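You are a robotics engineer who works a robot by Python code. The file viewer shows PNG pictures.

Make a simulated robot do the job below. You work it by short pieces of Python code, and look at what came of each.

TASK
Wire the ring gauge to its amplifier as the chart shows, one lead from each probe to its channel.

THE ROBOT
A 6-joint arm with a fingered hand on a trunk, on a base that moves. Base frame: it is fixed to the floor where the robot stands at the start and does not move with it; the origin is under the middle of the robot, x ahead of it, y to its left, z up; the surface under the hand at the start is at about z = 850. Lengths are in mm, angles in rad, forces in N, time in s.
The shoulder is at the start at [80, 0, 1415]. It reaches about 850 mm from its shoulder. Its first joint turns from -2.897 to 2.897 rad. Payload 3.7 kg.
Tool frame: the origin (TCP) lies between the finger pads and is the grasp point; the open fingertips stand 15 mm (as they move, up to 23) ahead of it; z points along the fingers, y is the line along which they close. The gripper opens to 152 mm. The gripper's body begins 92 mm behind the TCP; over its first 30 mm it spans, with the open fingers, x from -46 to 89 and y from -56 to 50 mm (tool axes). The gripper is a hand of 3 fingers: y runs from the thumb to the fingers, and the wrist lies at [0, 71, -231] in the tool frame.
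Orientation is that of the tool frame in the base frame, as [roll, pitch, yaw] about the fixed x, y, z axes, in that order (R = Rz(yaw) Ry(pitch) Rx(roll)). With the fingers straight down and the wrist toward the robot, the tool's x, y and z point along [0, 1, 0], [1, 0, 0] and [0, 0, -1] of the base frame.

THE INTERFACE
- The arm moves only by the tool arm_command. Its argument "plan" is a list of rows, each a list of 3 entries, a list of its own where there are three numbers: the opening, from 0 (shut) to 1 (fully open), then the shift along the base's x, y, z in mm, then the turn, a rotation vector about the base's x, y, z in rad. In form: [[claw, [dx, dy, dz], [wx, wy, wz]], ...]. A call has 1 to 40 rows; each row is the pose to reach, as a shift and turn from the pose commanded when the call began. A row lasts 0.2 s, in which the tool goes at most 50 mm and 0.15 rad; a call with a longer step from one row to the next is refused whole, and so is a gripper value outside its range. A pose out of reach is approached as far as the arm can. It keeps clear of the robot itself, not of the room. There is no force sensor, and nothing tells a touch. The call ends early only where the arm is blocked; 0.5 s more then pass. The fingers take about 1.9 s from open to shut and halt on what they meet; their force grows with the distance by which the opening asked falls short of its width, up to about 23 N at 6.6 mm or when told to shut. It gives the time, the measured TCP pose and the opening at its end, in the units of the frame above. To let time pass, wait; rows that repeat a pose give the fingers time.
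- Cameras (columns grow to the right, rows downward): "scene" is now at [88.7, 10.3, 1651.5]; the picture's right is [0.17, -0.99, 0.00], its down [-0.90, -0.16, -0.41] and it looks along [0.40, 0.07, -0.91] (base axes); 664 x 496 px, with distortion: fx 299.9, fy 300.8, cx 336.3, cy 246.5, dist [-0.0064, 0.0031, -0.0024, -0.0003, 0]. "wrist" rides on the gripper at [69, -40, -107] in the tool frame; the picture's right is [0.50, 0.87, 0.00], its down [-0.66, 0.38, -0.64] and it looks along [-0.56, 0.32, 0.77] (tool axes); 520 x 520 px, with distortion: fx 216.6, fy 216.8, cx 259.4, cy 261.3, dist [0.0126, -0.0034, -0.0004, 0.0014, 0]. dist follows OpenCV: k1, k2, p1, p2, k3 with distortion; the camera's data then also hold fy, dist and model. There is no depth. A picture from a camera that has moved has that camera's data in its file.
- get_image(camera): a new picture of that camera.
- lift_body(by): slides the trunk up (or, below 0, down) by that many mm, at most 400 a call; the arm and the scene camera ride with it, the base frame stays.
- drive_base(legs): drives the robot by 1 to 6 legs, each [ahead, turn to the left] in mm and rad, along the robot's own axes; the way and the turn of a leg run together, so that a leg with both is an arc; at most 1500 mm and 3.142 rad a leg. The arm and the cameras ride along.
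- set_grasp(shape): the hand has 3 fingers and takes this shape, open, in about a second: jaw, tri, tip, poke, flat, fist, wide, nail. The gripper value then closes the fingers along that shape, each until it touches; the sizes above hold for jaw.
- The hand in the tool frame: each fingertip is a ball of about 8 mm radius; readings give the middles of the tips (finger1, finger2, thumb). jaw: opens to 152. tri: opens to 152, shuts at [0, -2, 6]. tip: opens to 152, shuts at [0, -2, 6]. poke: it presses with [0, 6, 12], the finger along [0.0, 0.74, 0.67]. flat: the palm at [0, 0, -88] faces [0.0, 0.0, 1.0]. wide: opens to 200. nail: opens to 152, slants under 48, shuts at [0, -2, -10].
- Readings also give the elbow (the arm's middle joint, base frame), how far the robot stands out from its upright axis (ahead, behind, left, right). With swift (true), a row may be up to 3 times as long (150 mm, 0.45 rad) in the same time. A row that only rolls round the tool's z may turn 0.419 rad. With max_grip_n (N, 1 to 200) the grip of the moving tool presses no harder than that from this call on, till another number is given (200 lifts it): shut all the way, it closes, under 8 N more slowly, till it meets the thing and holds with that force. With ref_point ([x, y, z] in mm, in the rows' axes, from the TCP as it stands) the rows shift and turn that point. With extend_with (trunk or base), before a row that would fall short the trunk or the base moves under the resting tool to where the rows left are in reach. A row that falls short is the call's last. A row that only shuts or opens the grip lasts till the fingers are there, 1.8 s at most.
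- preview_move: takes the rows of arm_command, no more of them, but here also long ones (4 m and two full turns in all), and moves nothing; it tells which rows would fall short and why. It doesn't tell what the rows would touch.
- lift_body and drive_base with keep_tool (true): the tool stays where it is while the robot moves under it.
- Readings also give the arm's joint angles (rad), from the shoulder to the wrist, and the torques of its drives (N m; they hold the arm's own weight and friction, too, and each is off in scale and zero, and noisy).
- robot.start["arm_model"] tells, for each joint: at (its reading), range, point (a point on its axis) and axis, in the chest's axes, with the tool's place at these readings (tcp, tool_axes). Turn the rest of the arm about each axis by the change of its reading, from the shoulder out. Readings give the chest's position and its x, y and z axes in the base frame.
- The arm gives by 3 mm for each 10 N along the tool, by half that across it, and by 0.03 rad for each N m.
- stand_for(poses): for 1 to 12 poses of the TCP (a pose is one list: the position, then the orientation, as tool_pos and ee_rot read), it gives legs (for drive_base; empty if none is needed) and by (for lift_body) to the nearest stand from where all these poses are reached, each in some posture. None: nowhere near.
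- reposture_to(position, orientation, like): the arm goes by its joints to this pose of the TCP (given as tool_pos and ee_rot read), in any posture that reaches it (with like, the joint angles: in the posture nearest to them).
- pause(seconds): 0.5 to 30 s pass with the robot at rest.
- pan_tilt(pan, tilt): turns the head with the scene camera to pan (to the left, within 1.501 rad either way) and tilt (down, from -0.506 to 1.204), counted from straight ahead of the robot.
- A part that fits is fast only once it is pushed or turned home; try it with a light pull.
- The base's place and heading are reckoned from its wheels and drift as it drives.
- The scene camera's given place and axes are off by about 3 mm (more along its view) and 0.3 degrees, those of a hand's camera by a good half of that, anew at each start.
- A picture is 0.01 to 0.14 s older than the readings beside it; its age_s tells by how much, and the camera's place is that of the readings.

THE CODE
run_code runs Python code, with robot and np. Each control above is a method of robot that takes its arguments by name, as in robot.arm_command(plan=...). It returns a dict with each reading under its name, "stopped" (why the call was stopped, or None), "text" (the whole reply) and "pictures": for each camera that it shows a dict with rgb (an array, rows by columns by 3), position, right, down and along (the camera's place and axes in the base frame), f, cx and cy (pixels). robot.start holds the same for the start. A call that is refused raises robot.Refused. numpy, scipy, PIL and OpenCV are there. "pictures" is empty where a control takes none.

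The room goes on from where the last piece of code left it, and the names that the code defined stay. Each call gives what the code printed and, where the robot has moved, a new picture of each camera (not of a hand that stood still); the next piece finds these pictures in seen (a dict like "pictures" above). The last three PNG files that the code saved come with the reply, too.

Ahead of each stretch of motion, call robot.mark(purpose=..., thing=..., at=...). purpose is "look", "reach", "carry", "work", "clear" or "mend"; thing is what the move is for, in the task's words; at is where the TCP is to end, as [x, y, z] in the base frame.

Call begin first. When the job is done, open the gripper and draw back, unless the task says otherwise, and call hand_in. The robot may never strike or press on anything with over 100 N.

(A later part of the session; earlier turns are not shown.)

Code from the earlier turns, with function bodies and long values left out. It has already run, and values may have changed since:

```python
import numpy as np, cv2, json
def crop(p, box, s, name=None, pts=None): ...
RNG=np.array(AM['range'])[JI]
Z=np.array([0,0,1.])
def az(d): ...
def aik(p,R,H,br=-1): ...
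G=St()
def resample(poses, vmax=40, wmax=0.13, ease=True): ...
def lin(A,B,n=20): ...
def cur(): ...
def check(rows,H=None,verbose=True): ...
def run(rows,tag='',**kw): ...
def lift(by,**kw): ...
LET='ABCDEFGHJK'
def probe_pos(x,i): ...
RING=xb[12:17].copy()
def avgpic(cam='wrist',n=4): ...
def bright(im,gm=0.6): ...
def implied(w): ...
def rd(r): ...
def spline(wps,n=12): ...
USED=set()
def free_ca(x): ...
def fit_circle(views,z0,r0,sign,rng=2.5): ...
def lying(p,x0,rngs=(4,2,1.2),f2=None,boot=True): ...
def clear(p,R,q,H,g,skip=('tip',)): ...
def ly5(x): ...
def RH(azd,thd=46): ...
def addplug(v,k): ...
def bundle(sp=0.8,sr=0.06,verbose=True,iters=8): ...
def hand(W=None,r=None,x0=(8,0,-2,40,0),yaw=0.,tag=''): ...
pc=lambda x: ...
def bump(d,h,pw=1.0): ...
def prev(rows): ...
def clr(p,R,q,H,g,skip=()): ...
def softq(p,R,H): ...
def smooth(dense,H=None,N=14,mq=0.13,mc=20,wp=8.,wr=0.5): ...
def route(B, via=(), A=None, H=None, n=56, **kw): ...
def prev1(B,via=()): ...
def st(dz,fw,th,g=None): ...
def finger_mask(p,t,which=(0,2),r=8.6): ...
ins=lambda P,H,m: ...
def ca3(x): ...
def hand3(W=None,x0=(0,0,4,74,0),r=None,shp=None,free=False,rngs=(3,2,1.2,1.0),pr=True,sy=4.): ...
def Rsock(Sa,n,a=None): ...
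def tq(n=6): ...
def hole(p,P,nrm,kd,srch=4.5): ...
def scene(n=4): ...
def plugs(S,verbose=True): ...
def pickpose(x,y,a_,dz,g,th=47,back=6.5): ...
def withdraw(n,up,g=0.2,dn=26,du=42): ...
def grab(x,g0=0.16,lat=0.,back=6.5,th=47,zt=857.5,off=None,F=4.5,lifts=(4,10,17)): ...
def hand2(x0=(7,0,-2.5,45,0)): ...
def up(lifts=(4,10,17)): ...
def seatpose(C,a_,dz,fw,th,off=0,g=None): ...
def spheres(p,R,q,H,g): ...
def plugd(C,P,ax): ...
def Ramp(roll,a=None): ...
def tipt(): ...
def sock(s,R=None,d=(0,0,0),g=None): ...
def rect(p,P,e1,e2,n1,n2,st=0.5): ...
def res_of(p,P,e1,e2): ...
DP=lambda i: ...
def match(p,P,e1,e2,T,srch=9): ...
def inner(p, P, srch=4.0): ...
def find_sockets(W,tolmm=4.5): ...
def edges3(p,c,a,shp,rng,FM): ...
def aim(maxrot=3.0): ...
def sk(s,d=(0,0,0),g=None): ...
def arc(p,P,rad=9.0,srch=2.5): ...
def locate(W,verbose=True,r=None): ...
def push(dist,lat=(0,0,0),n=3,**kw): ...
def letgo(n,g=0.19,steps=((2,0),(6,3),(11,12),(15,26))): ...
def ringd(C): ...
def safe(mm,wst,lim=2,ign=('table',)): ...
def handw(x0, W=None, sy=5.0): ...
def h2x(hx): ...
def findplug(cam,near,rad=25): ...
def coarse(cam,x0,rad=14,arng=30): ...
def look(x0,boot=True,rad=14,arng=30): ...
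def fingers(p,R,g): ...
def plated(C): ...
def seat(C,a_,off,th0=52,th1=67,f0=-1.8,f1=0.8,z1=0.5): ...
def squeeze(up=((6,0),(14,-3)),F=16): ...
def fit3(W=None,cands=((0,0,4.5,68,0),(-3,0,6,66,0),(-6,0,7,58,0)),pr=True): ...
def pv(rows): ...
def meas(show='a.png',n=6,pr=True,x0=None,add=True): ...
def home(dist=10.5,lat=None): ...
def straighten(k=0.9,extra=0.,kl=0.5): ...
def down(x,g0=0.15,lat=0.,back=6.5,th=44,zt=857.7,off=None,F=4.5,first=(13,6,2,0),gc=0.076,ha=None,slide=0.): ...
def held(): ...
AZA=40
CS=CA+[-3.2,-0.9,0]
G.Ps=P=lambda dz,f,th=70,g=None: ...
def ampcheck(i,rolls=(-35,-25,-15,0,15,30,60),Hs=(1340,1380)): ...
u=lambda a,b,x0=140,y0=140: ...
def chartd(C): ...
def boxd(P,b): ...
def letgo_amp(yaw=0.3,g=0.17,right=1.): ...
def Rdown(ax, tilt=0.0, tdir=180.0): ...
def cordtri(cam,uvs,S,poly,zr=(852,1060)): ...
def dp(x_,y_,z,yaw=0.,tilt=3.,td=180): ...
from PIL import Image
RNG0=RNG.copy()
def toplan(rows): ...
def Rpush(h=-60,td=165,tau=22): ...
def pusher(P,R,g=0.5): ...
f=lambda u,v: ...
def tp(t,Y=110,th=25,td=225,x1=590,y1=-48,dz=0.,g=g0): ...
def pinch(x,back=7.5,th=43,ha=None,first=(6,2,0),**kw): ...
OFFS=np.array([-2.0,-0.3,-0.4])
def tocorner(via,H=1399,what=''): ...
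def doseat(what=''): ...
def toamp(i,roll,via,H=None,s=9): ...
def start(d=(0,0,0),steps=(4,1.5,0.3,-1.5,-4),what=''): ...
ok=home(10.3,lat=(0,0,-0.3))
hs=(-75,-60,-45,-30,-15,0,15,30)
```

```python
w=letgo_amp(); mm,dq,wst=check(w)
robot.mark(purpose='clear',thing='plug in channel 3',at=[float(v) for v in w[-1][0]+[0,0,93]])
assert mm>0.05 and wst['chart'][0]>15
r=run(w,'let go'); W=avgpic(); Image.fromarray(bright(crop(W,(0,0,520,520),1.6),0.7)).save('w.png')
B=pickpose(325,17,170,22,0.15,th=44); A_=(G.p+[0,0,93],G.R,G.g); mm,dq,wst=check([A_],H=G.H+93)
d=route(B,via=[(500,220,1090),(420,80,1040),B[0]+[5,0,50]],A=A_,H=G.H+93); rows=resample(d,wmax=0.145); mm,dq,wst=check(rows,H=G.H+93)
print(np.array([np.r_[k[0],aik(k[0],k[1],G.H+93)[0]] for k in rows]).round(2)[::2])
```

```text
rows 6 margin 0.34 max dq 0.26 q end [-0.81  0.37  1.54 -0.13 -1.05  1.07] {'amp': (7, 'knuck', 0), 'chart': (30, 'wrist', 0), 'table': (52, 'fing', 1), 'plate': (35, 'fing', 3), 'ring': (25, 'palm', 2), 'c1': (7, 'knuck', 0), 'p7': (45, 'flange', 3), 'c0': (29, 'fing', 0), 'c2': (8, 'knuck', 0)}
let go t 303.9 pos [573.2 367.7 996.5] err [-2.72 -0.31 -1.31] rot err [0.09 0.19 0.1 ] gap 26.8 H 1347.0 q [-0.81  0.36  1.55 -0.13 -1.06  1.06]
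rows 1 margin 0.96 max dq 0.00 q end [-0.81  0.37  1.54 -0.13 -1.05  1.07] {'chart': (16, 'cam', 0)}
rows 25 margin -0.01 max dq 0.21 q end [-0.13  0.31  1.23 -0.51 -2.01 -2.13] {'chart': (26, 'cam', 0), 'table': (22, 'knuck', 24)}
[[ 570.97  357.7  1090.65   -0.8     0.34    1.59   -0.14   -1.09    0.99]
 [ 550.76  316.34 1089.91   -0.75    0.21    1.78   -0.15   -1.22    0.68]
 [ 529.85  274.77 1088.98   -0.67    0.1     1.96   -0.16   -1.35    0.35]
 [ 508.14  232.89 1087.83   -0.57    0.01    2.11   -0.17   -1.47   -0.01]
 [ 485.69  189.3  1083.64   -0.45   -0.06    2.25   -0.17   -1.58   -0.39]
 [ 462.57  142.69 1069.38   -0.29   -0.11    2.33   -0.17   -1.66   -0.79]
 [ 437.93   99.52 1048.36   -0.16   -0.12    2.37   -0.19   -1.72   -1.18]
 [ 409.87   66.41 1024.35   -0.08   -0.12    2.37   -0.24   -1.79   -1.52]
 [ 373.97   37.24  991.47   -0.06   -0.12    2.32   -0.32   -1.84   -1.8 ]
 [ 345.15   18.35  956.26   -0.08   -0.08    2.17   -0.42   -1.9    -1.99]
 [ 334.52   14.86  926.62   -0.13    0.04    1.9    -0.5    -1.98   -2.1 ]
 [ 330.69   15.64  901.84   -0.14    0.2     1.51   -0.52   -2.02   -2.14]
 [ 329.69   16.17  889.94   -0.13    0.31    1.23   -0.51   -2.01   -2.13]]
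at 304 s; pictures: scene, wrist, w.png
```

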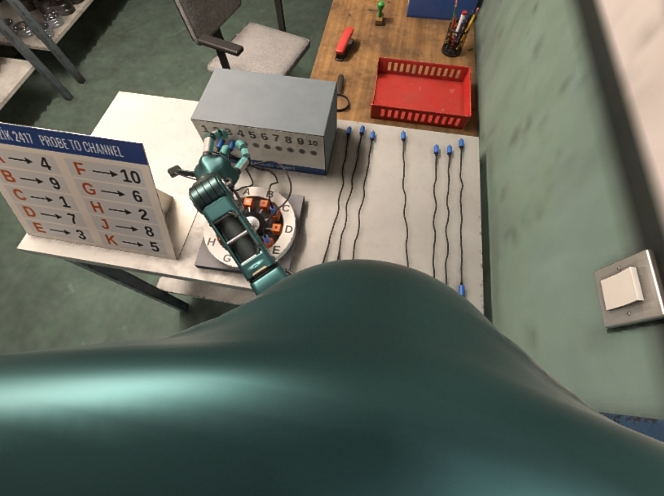

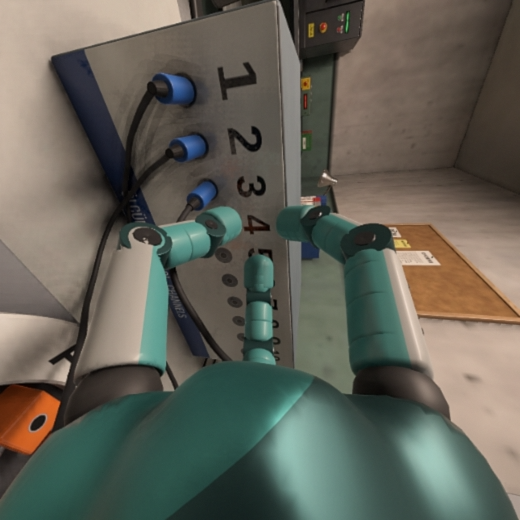

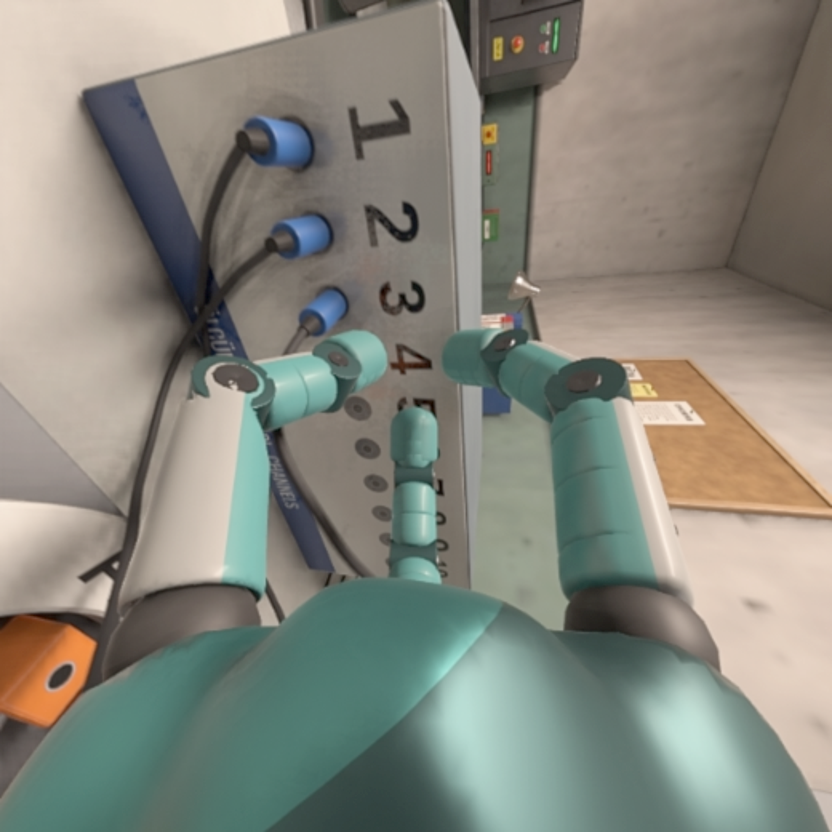

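```python
for H in (1440,1455,1470):
  for h in (170,180,190):
    print(H,h,[ (th,[round(float(aik(*pickpose(325,17,h,dz,0.15,th=th)[:2],H)[1]),2) for dz in (0,12,22)]) for th in (36,40,44)])
for H in (1440,1465):
 for p in ((260,-40,900),(230,-80,900),(200,-160,900),(230,-80,940),(160,-150,900)):
    print(H,p,[(h,th,round(float(aik(np.array(p,float),RH(h,th),H)[1]),2)) for h in (180,205) for th in (10,25,44,60)])
```

```text
1440 170 [(36, [0.08, 0.04, 0.01]), (40, [0.08, 0.03, -0.0]), (44, [0.08, 0.03, -0.0])]
1440 180 [(36, [0.13, 0.09, 0.06]), (40, [0.13, 0.08, 0.05]), (44, [0.12, 0.08, 0.04])]
1440 190 [(36, [0.19, 0.15, 0.12]), (40, [0.18, 0.14, 0.1]), (44, [0.17, 0.13, 0.09])]
1455 170 [(36, [0.13, 0.09, 0.06]), (40, [0.13, 0.09, 0.05]), (44, [0.14, 0.09, 0.05])]
1455 180 [(36, [0.19, 0.14, 0.11]), (40, [0.18, 0.14, 0.1]), (44, [0.18, 0.14, 0.1])]
1455 190 [(36, [0.24, 0.2, 0.17]), (40, [0.23, 0.19, 0.15]), (44, [0.23, 0.18, 0.14])]
1470 170 [(36, [0.19, 0.15, 0.11]), (40, [0.19, 0.14, 0.11]), (44, [0.21, 0.15, 0.11])]
1470 180 [(36, [0.24, 0.2, 0.16]), (40, [0.24, 0.19, 0.15]), (44, [0.25, 0.2, 0.15])]
1470 190 [(36, [0.29, 0.25, 0.22]), (40, [0.28, 0.24, 0.2]), (44, [0.29, 0.24, 0.2])]
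1440 (260, -40, 900) [(180, 10, 0.36), (180, 25, 0.16), (180, 44, 0.02), (180, 60, -0.03), (205, 10, 0.38), (205, 25, 0.35), (205, 44, 0.16), (205, 60, 0.08)]
1440 (230, -80, 900) [(180, 10, 0.37), (180, 25, 0.27), (180, 44, 0.08), (180, 60, 0.02), (205, 10, 0.28), (205, 25, 0.31), (205, 44, 0.23), (205, 60, 0.13)]
1440 (200, -160, 900) [(180, 10, 0.21), (180, 25, 0.24), (180, 44, 0.21), (180, 60, 0.18), (205, 10, 0.1), (205, 25, -0.11), (205, 44, -0.01), (205, 60, 0.02)]
1440 (230, -80, 940) [(180, 10, 0.23), (180, 25, 0.14), (180, 44, -0.03), (180, 60, -0.1), (205, 10, 0.18), (205, 25, 0.22), (205, 44, 0.12), (205, 60, 0.02)]
1440 (160, -150, 900) [(180, 10, 0.09), (180, 25, 0.2), (180, 44, 0.19), (180, 60, 0.17), (205, 10, 0.29), (205, 25, -0.12), (205, 44, 0.02), (205, 60, 0.04)]
1465 (260, -40, 900) [(180, 10, 0.44), (180, 25, 0.24), (180, 44, 0.09), (180, 60, 0.07), (205, 10, 0.47), (205, 25, 0.43), (205, 44, 0.23), (205, 60, 0.16)]
1465 (230, -80, 900) [(180, 10, 0.46), (180, 25, 0.35), (180, 44, 0.16), (180, 60, 0.1), (205, 10, 0.32), (205, 25, 0.36), (205, 44, 0.31), (205, 60, 0.21)]
1465 (200, -160, 900) [(180, 10, 0.24), (180, 25, 0.29), (180, 44, 0.27), (180, 60, 0.26), (205, 10, 0.1), (205, 25, -0.07), (205, 44, 0.05), (205, 60, 0.09)]
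1465 (230, -80, 940) [(180, 10, 0.32), (180, 25, 0.22), (180, 44, 0.04), (180, 60, -0.03), (205, 10, 0.26), (205, 25, 0.28), (205, 44, 0.19), (205, 60, 0.09)]
1465 (160, -150, 900) [(180, 10, 0.12), (180, 25, 0.25), (180, 44, 0.25), (180, 60, 0.24), (205, 10, 0.34), (205, 25, -0.12), (205, 44, 0.07), (205, 60, 0.11)]
at 304 s; pictures: none, as the robot has not moved
```

```python
def tonear(x,y,h,via,H=1450,pre=((-3,-12,14),(-6,-26,26)),what='',dz=20):
    B=pickpose(x,y,h,dz,0.15,th=44); robot.mark(purpose='reach',thing=what,at=[float(v) for v in B[0]-[0,0,dz]])
    p,R,g=cur(); pr=[(p+np.array(v,float),R,g) for v in pre]; dH=round(H-G.H); A_=((pr[-1][0] if pr else p)+[0,0,dH],R,g)
    mm,dq,wst=check(pr+[A_],H=None,verbose=False); assert wst['chart'][0]>18,wst
    d=route(B,via=list(via)+[B[0]+[6,0,45]],A=A_,H=G.H+dH); rows=resample(d,wmax=0.145); mm,dq,wst=check(rows,H=G.H+dH); safe(mm,wst)
    if pr: run(pr,'rise')
    lift(dH); rows=resample(route(B,via=list(via)+[B[0]+[6,0,45]]),wmax=0.145); assert pv(rows); r=run(rows,'over'); rd(r)
tonear(326,17,176,[(500,220,1110),(420,80,1050)],what='plug of the lead for probe A')
x,im=look([325,17,180]); Image.fromarray(im).save('a.png'); S=scene(); plugs(S); crop(S,(170,80,480,300),4,'s.png')
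```

```text
rows 26 margin 0.06 max dq 0.21 q end [-0.17  0.31  1.17 -0.52 -1.94 -2.16] {'table': (20, 'knuck', 25)}
rise t 305.4 pos [ 569.3  342.5 1023.8] err [-0.62  0.49 -0.01] rot err [ 0.09  0.14 -0.11] gap 26.8 H 1347.0 q [-0.78  0.33  1.72 -0.09 -1.18  1.02]
lift None [-2.32 -0.01 -0.81] 1447.3 [-0.78  0.33  1.72 -0.1  -1.18  1.02]
every row is in reach
over t 313.5 pos [329.4  16.3 887.6] err [-1.35 -0.37 -0.34] rot err [-0.02  0.09  0.09] gap 23.1 H 1447.3 q [-0.17  0.3   1.19 -0.53 -1.94 -2.17]
   tips [[19.5, 0.2, 6.2], [-11.3, 17.6, 5.4], [-9.5, -16.8, 6.1]] pinch 34.5 gap 23.1 tq [1.12, 8.65, 1.86, 3.44, -0.33, -0.45, 0.0]
  coarse [325.93  18.45 181.12] lying [325.87  19.09 180.63] res 0.18 n 72 implied-cmd [-1.38  2.3  -1.47]
  px [359.5 151.4] at 819 55 az -3
  px [368.6 156.4] at 802 20 az -1
  px [396.5 157. ] at 816 -75 az 4
  px [449.5 164. ] at 817 -255 az -1
  px [221.3 166.1] at 677 508 az 7
  px [231.2 167.5] at 677 473 az 4
  px [241.7 168.6] at 679 437 az 0
  px [426.6 169.9] at 779 -179 az -2
  px [438.6 170.2] at 784 -220 az 1
at 314 s; pictures: scene, wrist, a.png, s.png
```

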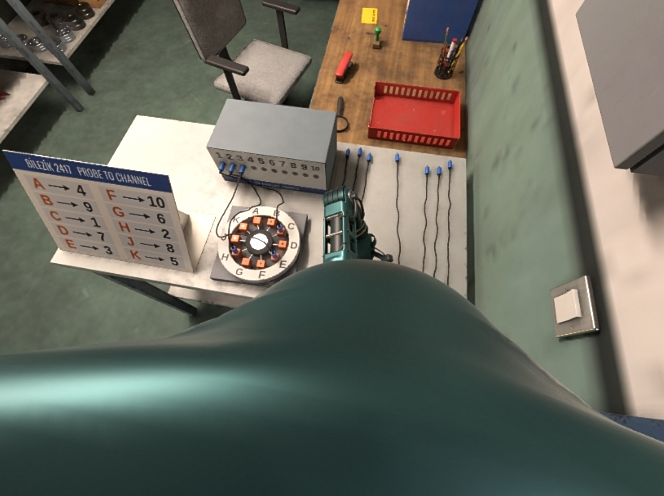

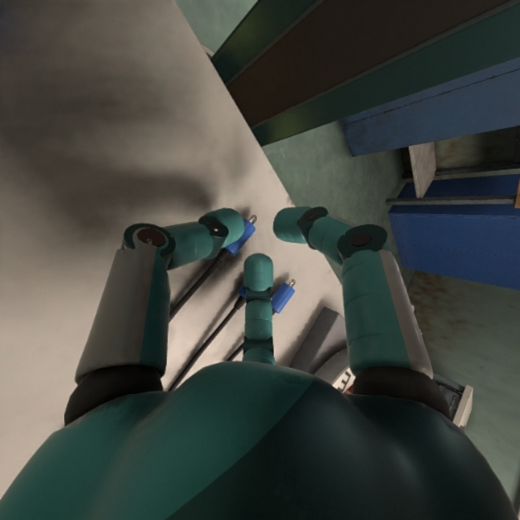

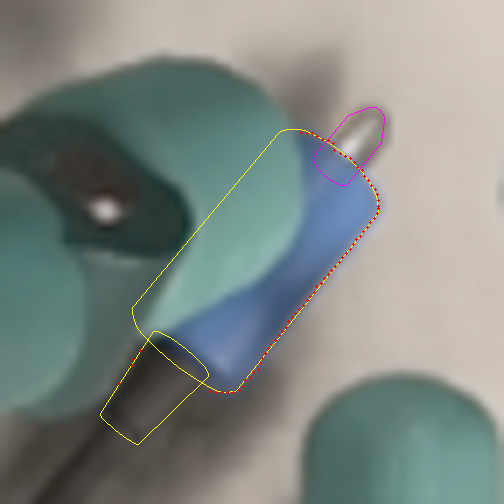

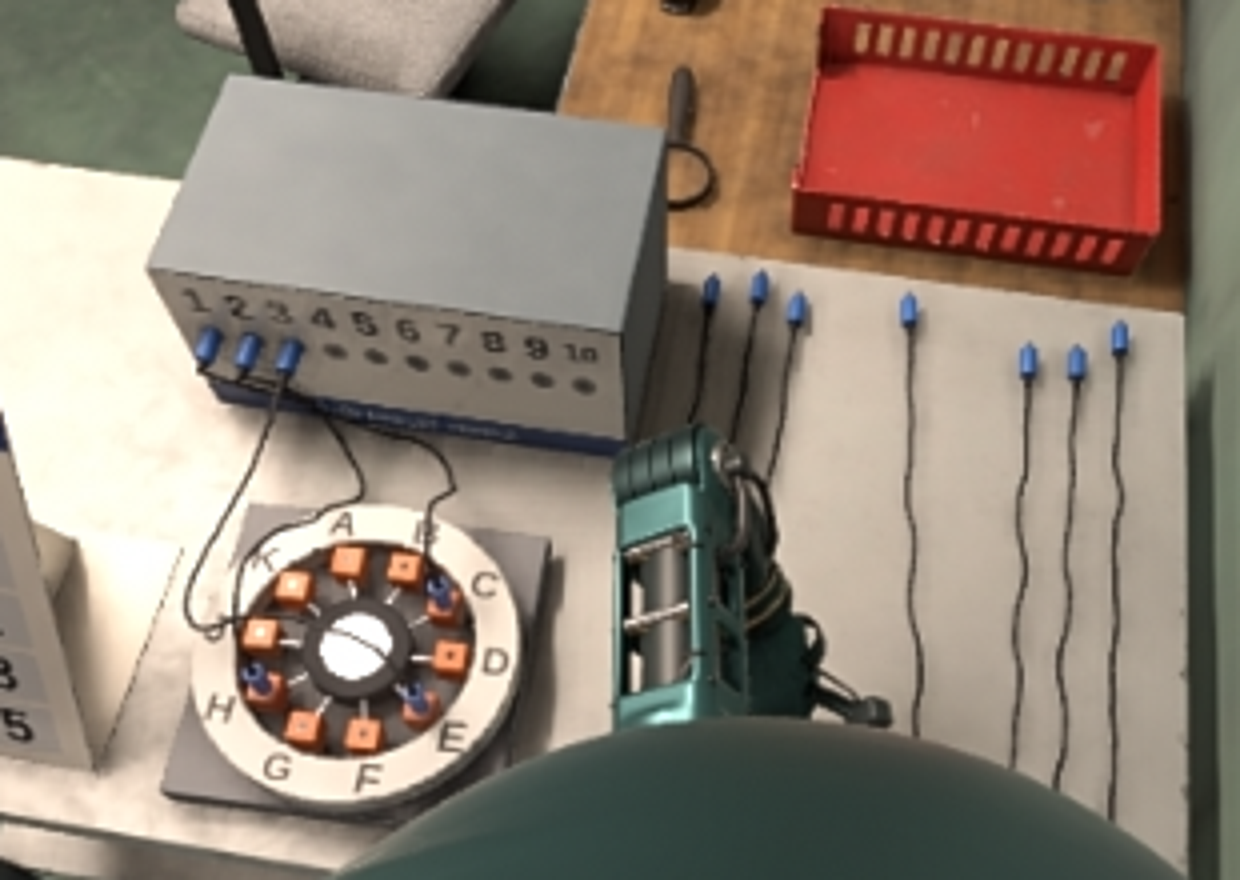

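```python
pinch(x,back=7.3,th=42,ha=173,first=(12,6,2,0))
```

```text
pinch t 315.6 pos [331.9  18.  868.4] err [-0.93  0.92 -0.24] rot err [-0.05 -0.04  0.06] gap 15.3 H 1447.3 q [-0.16  0.3   1.14 -0.5  -1.89 -2.09]
   tips [[9.6, 0.6, 3.5], [-8.5, 14.0, 5.9], [-6.8, -11.9, 4.6]] pinch 26.0 gap 15.3 tq [0.33, 7.81, 1.62, 2.9, 0.15, 0.01, 0.18]
  x3 [-11.87   1.45  11.28  36.86  -7.97] res 0.20 n 43/33 tipdist [14.93 13.   13.45] delta -3.1 back 8.3 pin [14.1  -3.09 25.47]
lift t 316.5 pos [332.6  16.9 884.1] err [-0.23 -0.18 -1.54] rot err [ 0.06 -0.24  0.01] gap 14.6 H 1447.3 q [-0.16  0.29  1.22 -0.52 -1.95 -2.12]
   tips [[10.4, -0.8, 3.7], [-8.5, 14.0, 5.9], [-7.7, -13.0, 6.1]] pinch 27.0 gap 14.6 tq [0.74, 8.95, 1.94, 3.01, -0.36, -0.52, 0.05]
  x3 [-12.58   1.17  11.89  38.04  -7.33] res 0.15 n 50/42 tipdist [15.97 13.42 13.84] delta -2.7 back 8.3 pin [13.5  -3.09 26.41]
at 317 s; pictures: scene, wrist, a.png
```

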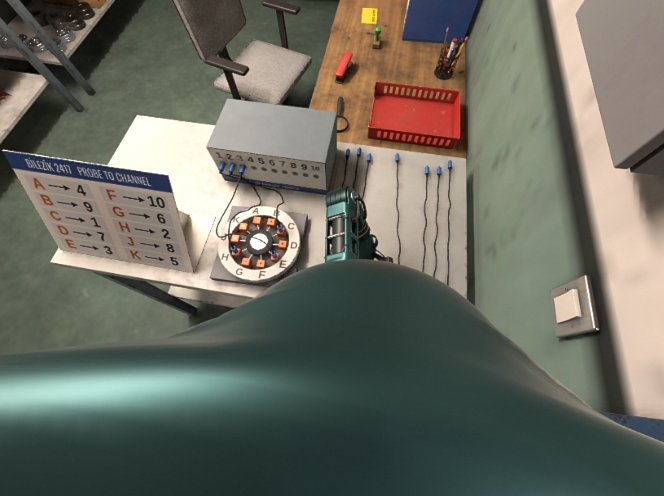

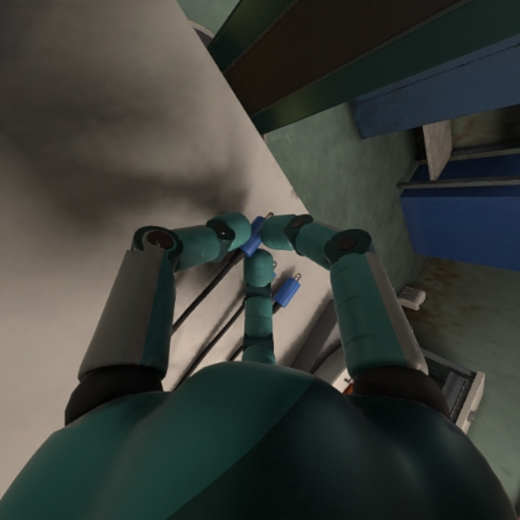

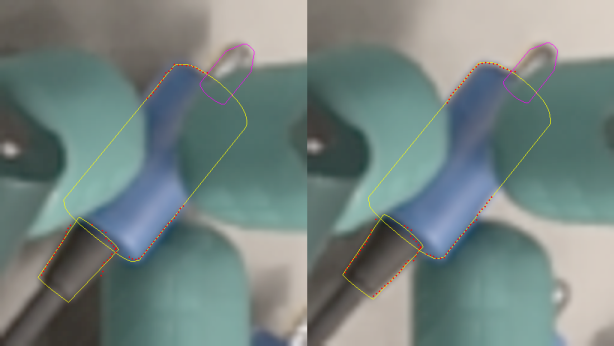

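```python
D=(np.array([240,-160,905.]),RH(188,42),G.g)
d1=spline([cur(),(np.array([300,-45,900.]),RH(178,42),G.g),D]); r1=resample(d1,vmax=32); mm,dq,wst=check(r1); safe(mm,wst); print(pv(r1))
B=seatpose(CS,AZA,18,-2,52,OFFS)
RNG[1,0]=-0.42; d2=route(B,via=[(330,-130,960),(480,-30,1030),(590,95,1048)],A=D); RNG[:]=RNG0
r2=resample(d2,wmax=0.14); mm,dq,wst=check(r2); print(pv(r1+r2))
print(np.array([np.r_[k[0],aik(k[0],k[1],G.H)[0],np.degrees(np.arcsin((k[1]@G.a)[2]))] for k in r2]).round(2)[::2])
for dz,th in ((18,52),(0,69)): print(aik(*seatpose(CS,AZA,dz,0,th)[:2],G.H))
R=Rsock(-Z,az(-140),a=np.array(ca3([0,0,4,73,0])[1])); print(aik(probe_pos(RING,0)+Z*20,R,G.H))
```

```text
rows 8 margin 0.05 max dq 0.11 q end [ 0.28 -0.03  1.71 -0.67 -1.68 -2.82] {'table': (23, 'knuck', 0)}
every row is in reach
True
rows 25 margin 0.13 max dq 0.18 q end [ 0.03  0.52  1.33  0.79 -1.84  0.26] {'amp': (18, 'knuck', 24), 'table': (44, 'knuck', 0)}
every row is in reach
True
[[ 247.22 -158.55  909.68    0.3    -0.02    1.75   -0.65   -1.69   -2.8     0.76]
 [ 276.92 -150.43  928.27    0.38   -0.      1.89   -0.52   -1.75   -2.69  -11.44]
 [ 308.3  -139.04  946.55    0.45    0.02    1.98   -0.39   -1.8    -2.53  -22.09]
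 [ 341.9  -124.69  964.56    0.51    0.04    2.04   -0.24   -1.84   -2.34  -29.69]
 [ 379.24 -104.37  984.43    0.54    0.06    2.07   -0.09   -1.86   -2.09  -32.29]
 [ 419.4   -77.97 1004.62    0.52    0.07    2.06    0.06   -1.88   -1.8   -28.65]
 [ 459.89  -47.28 1021.5     0.47    0.1     2.02    0.19   -1.88   -1.48  -19.62]
 [ 497.22  -14.37 1031.55    0.4     0.13    1.95    0.3    -1.88   -1.15   -8.07]
 [ 532.02   24.13 1039.26    0.29    0.18    1.86    0.41   -1.88   -0.8     3.08]
 [ 563.65   62.96 1044.78    0.19    0.25    1.76    0.52   -1.88   -0.45   11.72]
 [ 591.18   95.95 1047.06    0.11    0.35    1.63    0.63   -1.88   -0.13   16.22]
 [ 614.2   121.9  1042.93    0.06    0.46    1.45    0.74   -1.86    0.14   15.93]
 [ 625.32  134.39 1038.59    0.03    0.52    1.33    0.79   -1.84    0.26   13.84]]
(array([ 0.03,  0.52,  1.33,  0.79, -1.84,  0.26]), np.float64(0.16685923414124604))
(array([ 0.1 ,  0.4 ,  1.26,  0.96, -1.6 , -0.07]), np.float64(0.40354158620600833))
(array([-0.82,  0.35,  1.32, -0.74, -1.16, -1.75]), np.float64(0.8503421950389796))
at 317 s; pictures: scene, wrist
```

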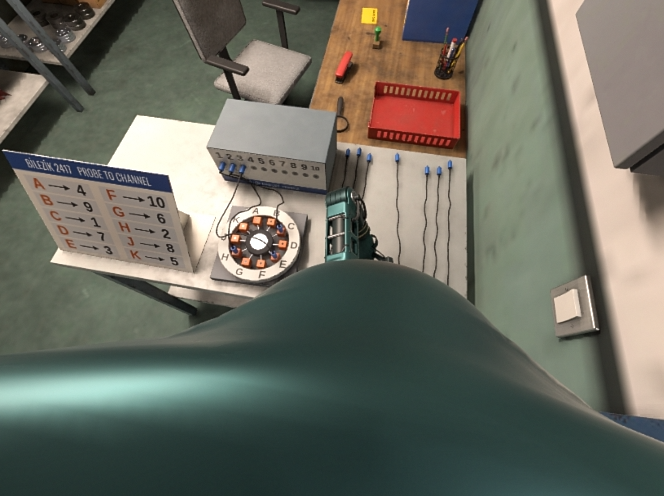

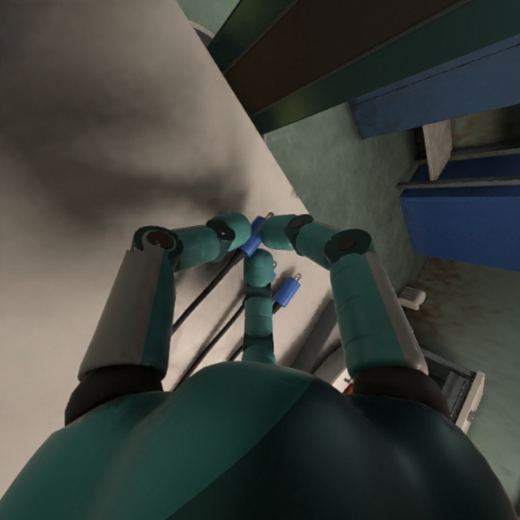

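```python
def predrag(D,via,what):
    mid=((G.p+D[0])/2+[5,10,8],lin(cur(),D,2)[1][1],G.g); r1=resample(spline([cur(),mid,D]),vmax=32); mm,dq,wst=check(r1); safe(mm,wst)
    B=seatpose(CS,AZA,18,-2,52,OFFS); RNG[1,0]=-0.42; d2=route(B,via=via,A=D); RNG[:]=RNG0
    r2=resample(d2,wmax=0.14); mm,dq,wst=check(r2); safe(mm,wst); assert pv(r1+r2)
    robot.mark(purpose='carry',thing=what+': draw its far plug within reach',at=[float(v) for v in D[0]]); run(r1,'draw')
    S=scene(); crop(S,(170,80,480,300),4,'s.png'); plugs(S); hx,im=handw(G.x3); Image.fromarray(im).save('b.png'); held()
    return r2
def go2(r2,what):
    robot.mark(purpose='carry',thing=what,at=[float(v) for v in r2[-1][0]]); r=run(r2,'to corner'); rd(r); hx,im=handw(G.x3); Image.fromarray(im).save('b.png'); print(implied(G.W)[0]-G.p); held()
r2=predrag((np.array([238,-160,932.]),RH(188,38),G.g),[(325,-135,995),(470,-35,1050),(590,95,1052)],'lead for probe A')
```

```text
rows 8 margin 0.04 max dq 0.15 q end [ 0.31 -0.06  1.89 -0.65 -1.73 -2.88] {'table': (26, 'knuck', 0)}
rows 26 margin 0.13 max dq 0.17 q end [ 0.03  0.52  1.33  0.79 -1.84  0.26] {'amp': (18, 'knuck', 25)}
every row is in reach
draw t 318.6 pos [ 237.2 -160.2  932.4] err [-0.8 -0.2  0.4] rot err [-0.12 -0.14  0.27] gap 13.8 H 1447.3 q [ 0.31 -0.07  1.89 -0.65 -1.72 -2.88]
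  px [358.2 151.2] at 819 59 az -0
  px [396.6 157.1] at 816 -75 az 2
  px [449.5 164. ] at 816 -255 az -1
  px [221.4 166.2] at 677 508 az 9
  px [231.6 167.7] at 677 472 az 13
  px [241.6 169. ] at 677 437 az 9
  px [426.6 169.9] at 779 -180 az -2
  px [438.6 170.2] at 784 -220 az 1
  px [369.5 189.7] at 668 0 az 15
  px [233.8 248.9] at 390 373 az 51
  x3 [-10.79   0.13  10.24  39.11  -6.13] res 0.32 n 23/29 tipdist [15.16 14.1  12.9 ] delta -1.8 back 8.2 pin [13.7  -3.26 25.91]
at 319 s; pictures: scene, wrist, s.png, b.png
```

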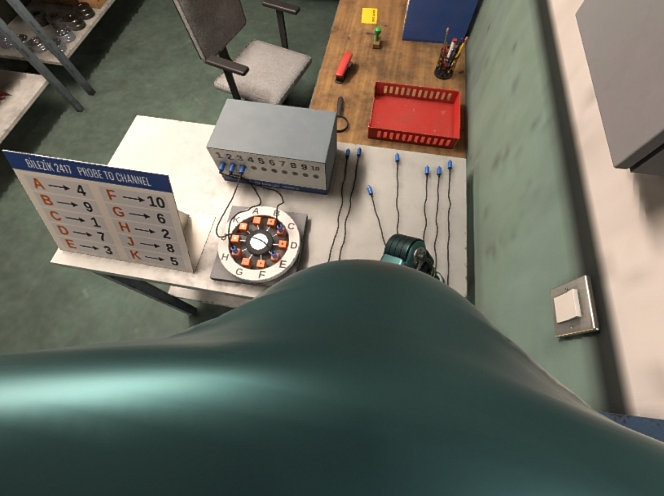

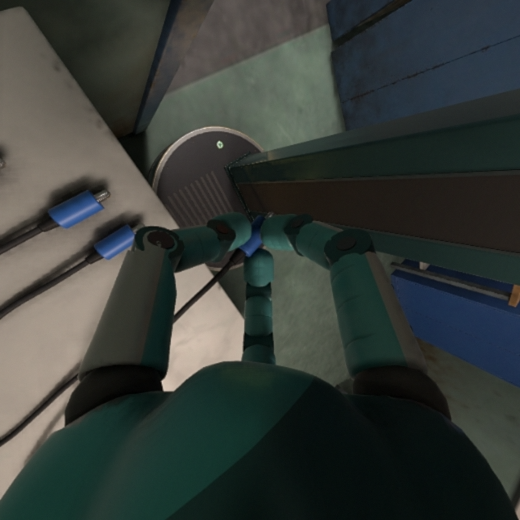

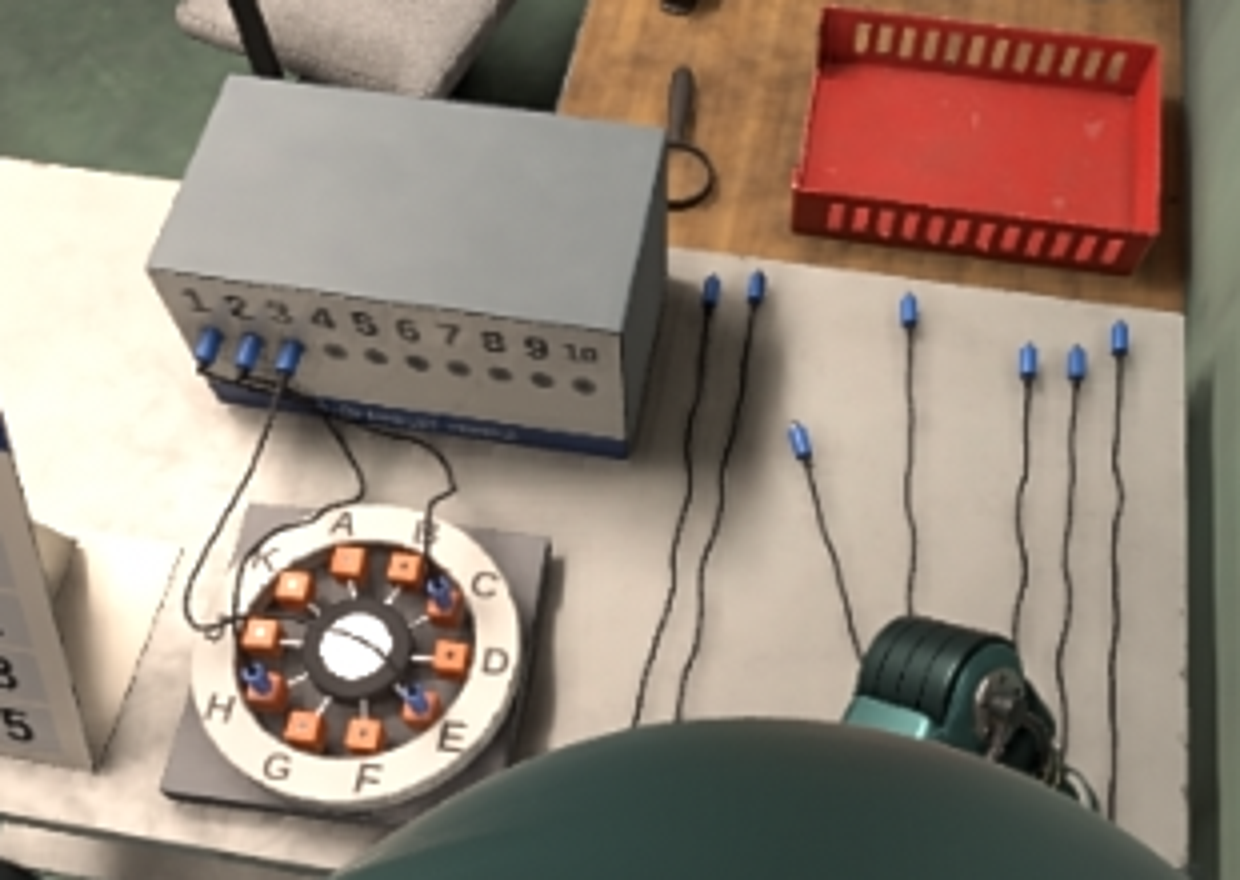

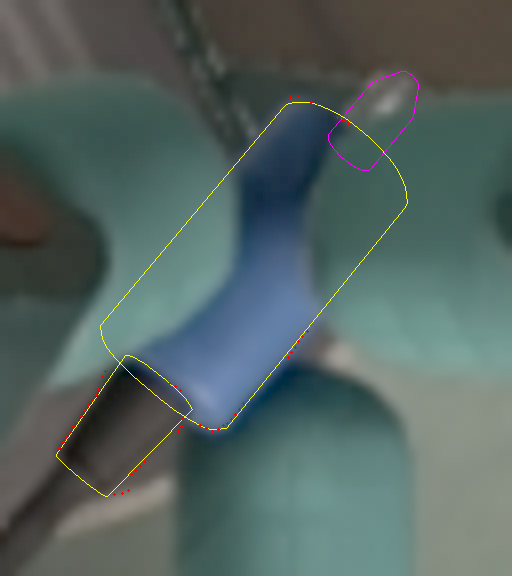

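```python
go2(r2,'plug of the lead for probe A')
S=scene(); crop(S,(170,80,480,300),4,'s.png'); plugs(S)
```

```text
to corner t 324.3 pos [ 624.2  133.8 1037.6] err [-1.12 -0.59 -0.99] rot err [ 0.13  0.18 -0.12] gap 13.2 H 1447.3 q [ 0.04  0.52  1.32  0.79 -1.84  0.26]
   tips [[10.4, -0.8, 3.7], [-8.5, 14.0, 5.9], [-6.8, -12.2, 5.6]] pinch 26.3 gap 13.2 tq [0.09, 11.31, 1.94, 4.28, 1.17, 0.33, 0.02]
  x3 [-13.72   0.79  13.18  37.3   -2.54] res 0.19 n 46/35 tipdist [16.46 13.8  13.54] delta -3.9 back 8.5 pin [13.84 -0.74 27.  ]
[-0.96 -0.95 -1.78]
  px [449.5 164. ] at 816 -255 az -1
  px [221.4 166.2] at 677 508 az 9
  px [231.3 167.4] at 678 473 az 3
  px [241.7 168.5] at 679 437 az 5
  px [426.6 169.8] at 779 -180 az -1
  px [438.6 170.2] at 784 -220 az 1
at 324 s; pictures: scene, wrist, b.png, s.png
```

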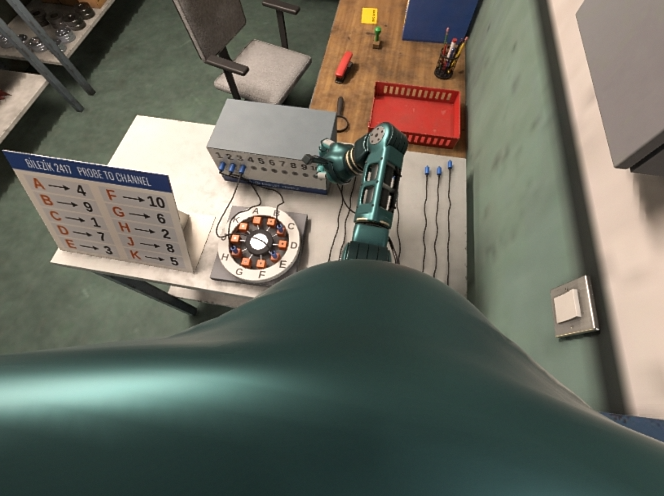

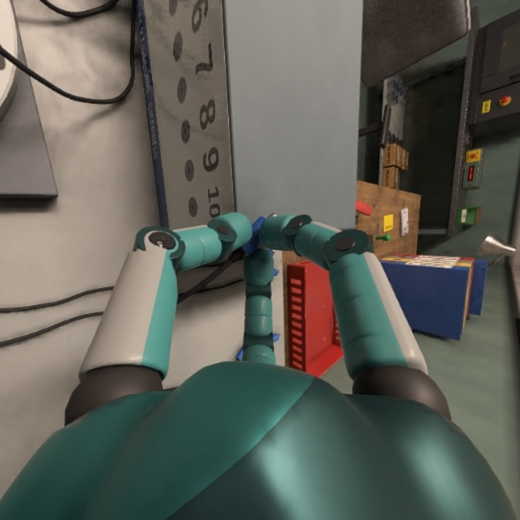

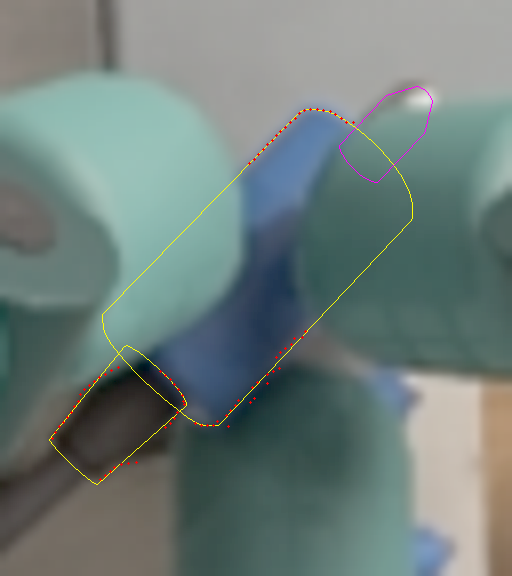

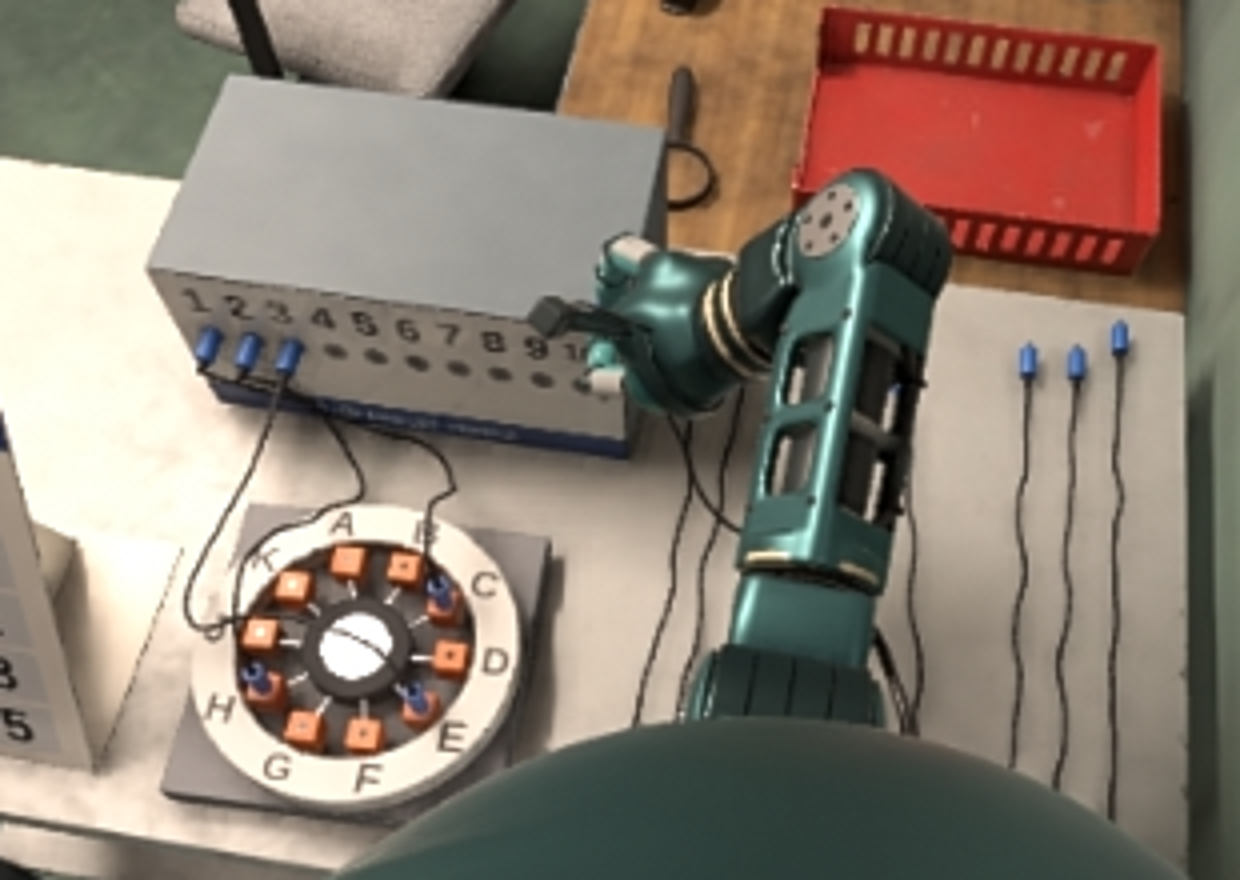

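```python
doseat('plug of the lead for probe A')
S=scene(); crop(S,(170,80,480,300),4,'s.png'); plugs(S)
```

```text
touch t 325.4 pos [ 624.2  134.3 1029.7] err [-1.14 -0.11  0.32] rot err [0.14 0.12 0.26] gap 13.2 H 1447.3 q [ 0.04  0.51  1.31  0.8  -1.81  0.22]
press t 326.8 pos [ 623.9  134.6 1019. ] err [-1.33  0.28 -0.39] rot err [-0.28  0.11  0.18] gap 13.3 H 1447.2 q [ 0.1   0.41  1.25  0.95 -1.6  -0.07]
   tips [[15.4, 0.9, 5.6], [-7.5, 13.1, 6.2], [-7.6, -12.6, 5.5]] pinch 25.7 gap 13.3 tq [1.03, 9.65, 1.82, 3.69, 0.77, 0.3, 0.15]
  x3 [ 0.17 -0.18  4.26 67.38 -8.04] res 0.27 n 64/53 tipdist [14.35 14.6  14.55] pin tip [ 9.98 -3.78 29.55] 
squeeze t 328.6 pos [ 620.4  133.4 1033.2] err [-2.54  1.01 -0.89] rot err [0.11 0.17 0.24] gap 13.4 H 1447.3 q [ 0.1   0.4   1.32  0.96 -1.64 -0.02]
   tips [[12.7, 0.3, 5.4], [-6.6, 10.2, 5.0], [-5.9, -11.4, 4.7]] pinch 21.6 gap 13.4 tq [0.66, 10.25, 1.76, 4.35, 1.47, 0.53, -0.01]
  x3 [ 0.21 -0.61  2.76 70.33 -5.5 ] res 0.37 n 54/52 tipdist [12.06 12.11 12.25] pin tip [ 8.34 -2.94 28.74] 
  px [358.6 151.2] at 819 57 az -4
  px [449.5 164. ] at 816 -255 az -1
  px [221.6 165.9] at 678 508 az 11
  px [231.3 167.8] at 676 473 az 10
  px [241.9 168.7] at 679 436 az 3
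  px [426.6 169.6] at 780 -180 az -4
  px [438.6 170.2] at 784 -220 az 1
at 329 s; pictures: scene, wrist, a.png, s.png
```

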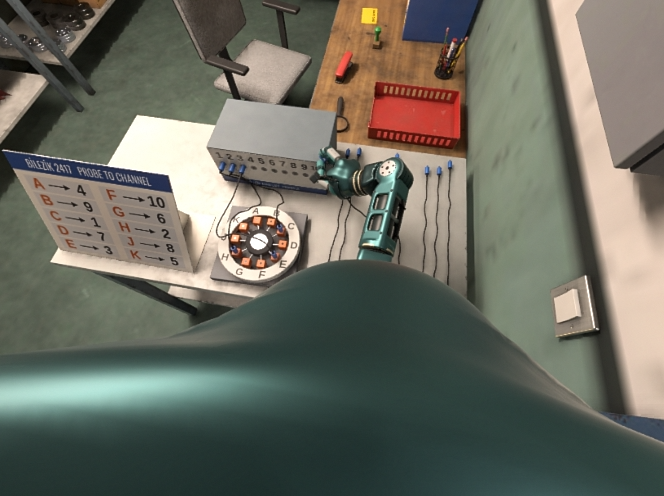

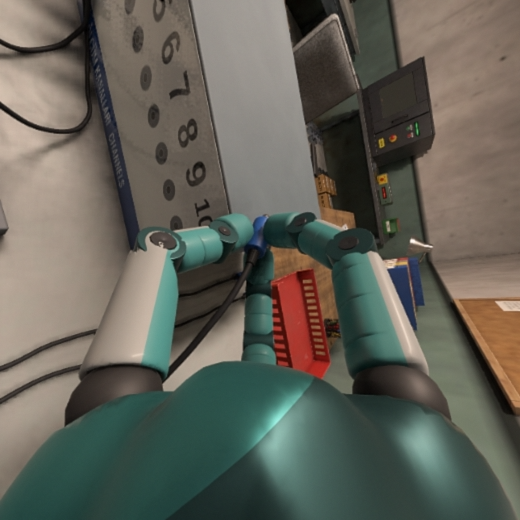

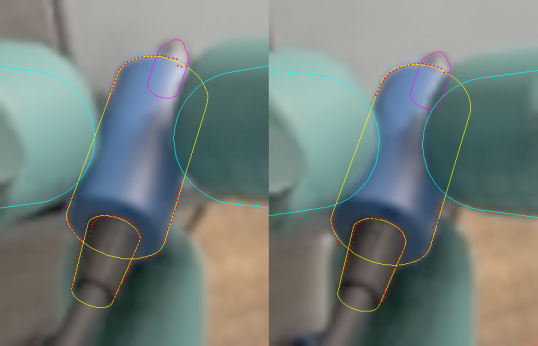

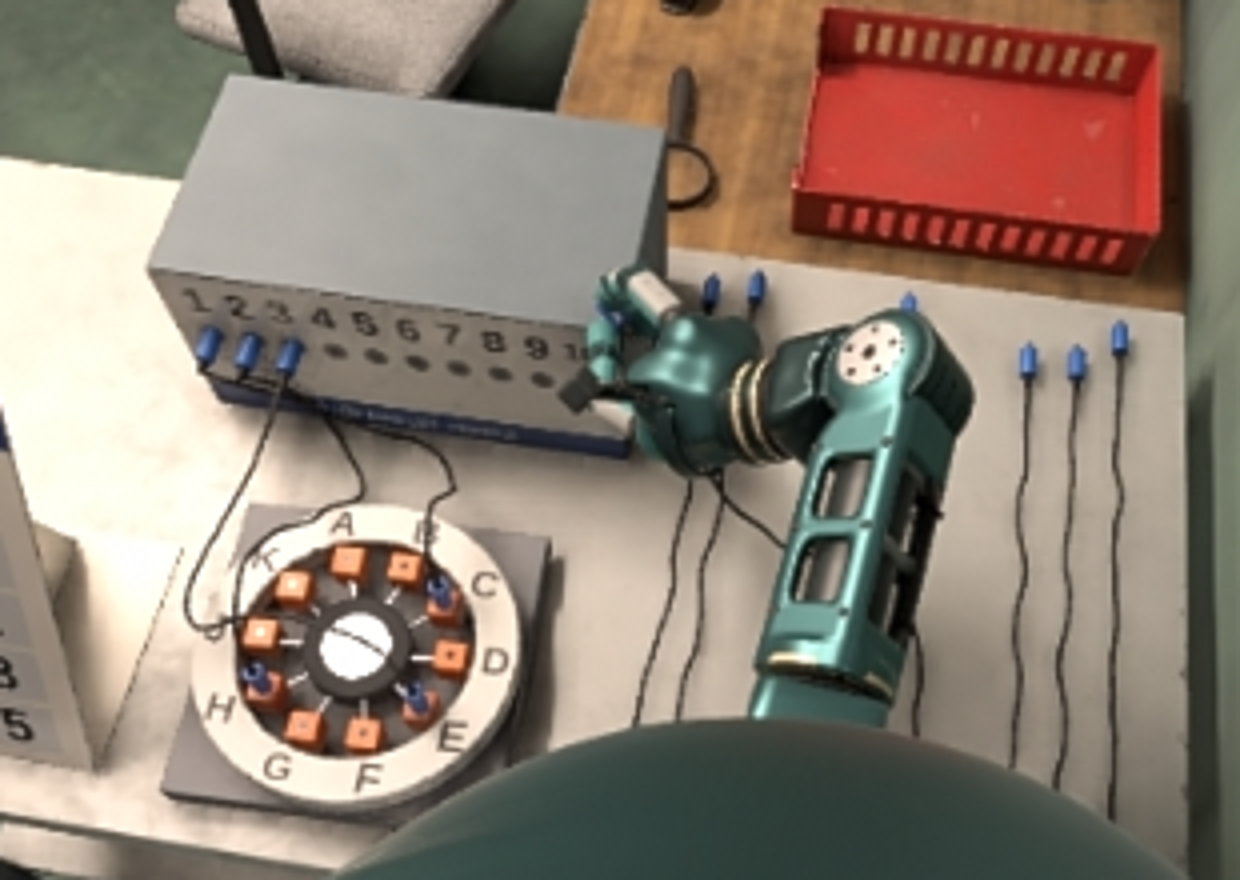

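```python
def toprobe(i,n,via,s=9):
    G.S=probe_pos(RING,i); G.Sa=-Z; G.Rs=Rsock(-Z,az(n)); G.n=n; B=sock(s); RNG[1,0]=-0.42
    rows=resample(route(B,via=list(via)+[B[0]+[0,0,40]]),wmax=0.14); RNG[:]=RNG0; mm,dq,wst=check(rows); safe(mm,wst); assert pv(rows)
    robot.mark(purpose='carry',thing='plug to probe '+LET[i],at=[float(v) for v in B[0]])
    r=run(rows,'to probe'); rd(r); G.TL=G.TL[-1:]; e=meas(); S=scene(); plugs(S); crop(S,(170,80,480,300),4,'s.png'); return e
e=toprobe(0,-140,[(565,185,1055),(495,295,1035)])
```

```text
rows 24 margin 0.26 max dq 0.10 q end [-0.76  0.3   1.46 -0.6  -1.15 -1.84] {'amp': (15, 'knuck', 0), 'plate': (48, 'knuck', 23), 'ring': (28, 'knuck', 23), 'p2': (33, 'fing', 23)}
every row is in reach
to probe t 333.9 pos [475.7 317.4 935.5] err [-1.77  0.38 -0.06] rot err [-0.01 -0.04  0.02] gap 13.7 H 1447.3 q [-0.76  0.29  1.47 -0.6  -1.15 -1.84]
   tips [[12.7, 0.3, 5.4], [-6.6, 10.2, 5.0], [-5.9, -11.4, 4.7]] pinch 21.6 gap 13.7 tq [0.41, 9.23, 2.05, 5.01, -0.26, 0.73, 0.29]
  x3 [ 0.13 -0.71  2.66 72.41 -4.34] res 0.32 n 49/32 tipdist [12.26 12.31 12.11] pin tip [ 7.41 -2.54 28.96] 
  locate p0 p6 d0 d1 d2 arc 0 sd [0.19 0.14 0.21] res 0.8 tool-cmd [-1.93 -0.32  0.22]
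  tip-socket [-1.5   0.64  9.37] axis off 2.4 deg [ 0.01  0.04 -1.  ]
  px [359.3 151.2] at 820 55 az -1
  px [396.6 157.1] at 816 -75 az 2
  px [449.5 163.9] at 817 -255 az -3
  px [221.4 166.2] at 677 508 az 9
  px [231.5 167.7] at 677 472 az 13
  px [241.9 168.7] at 679 436 az 3
  px [426.6 169.9] at 779 -180 az -2
  px [438.6 170.2] at 784 -220 az 1
  px [361.8 185.3] at 680 27 az 27
at 334 s; pictures: scene, wrist, a.png, s.png
```

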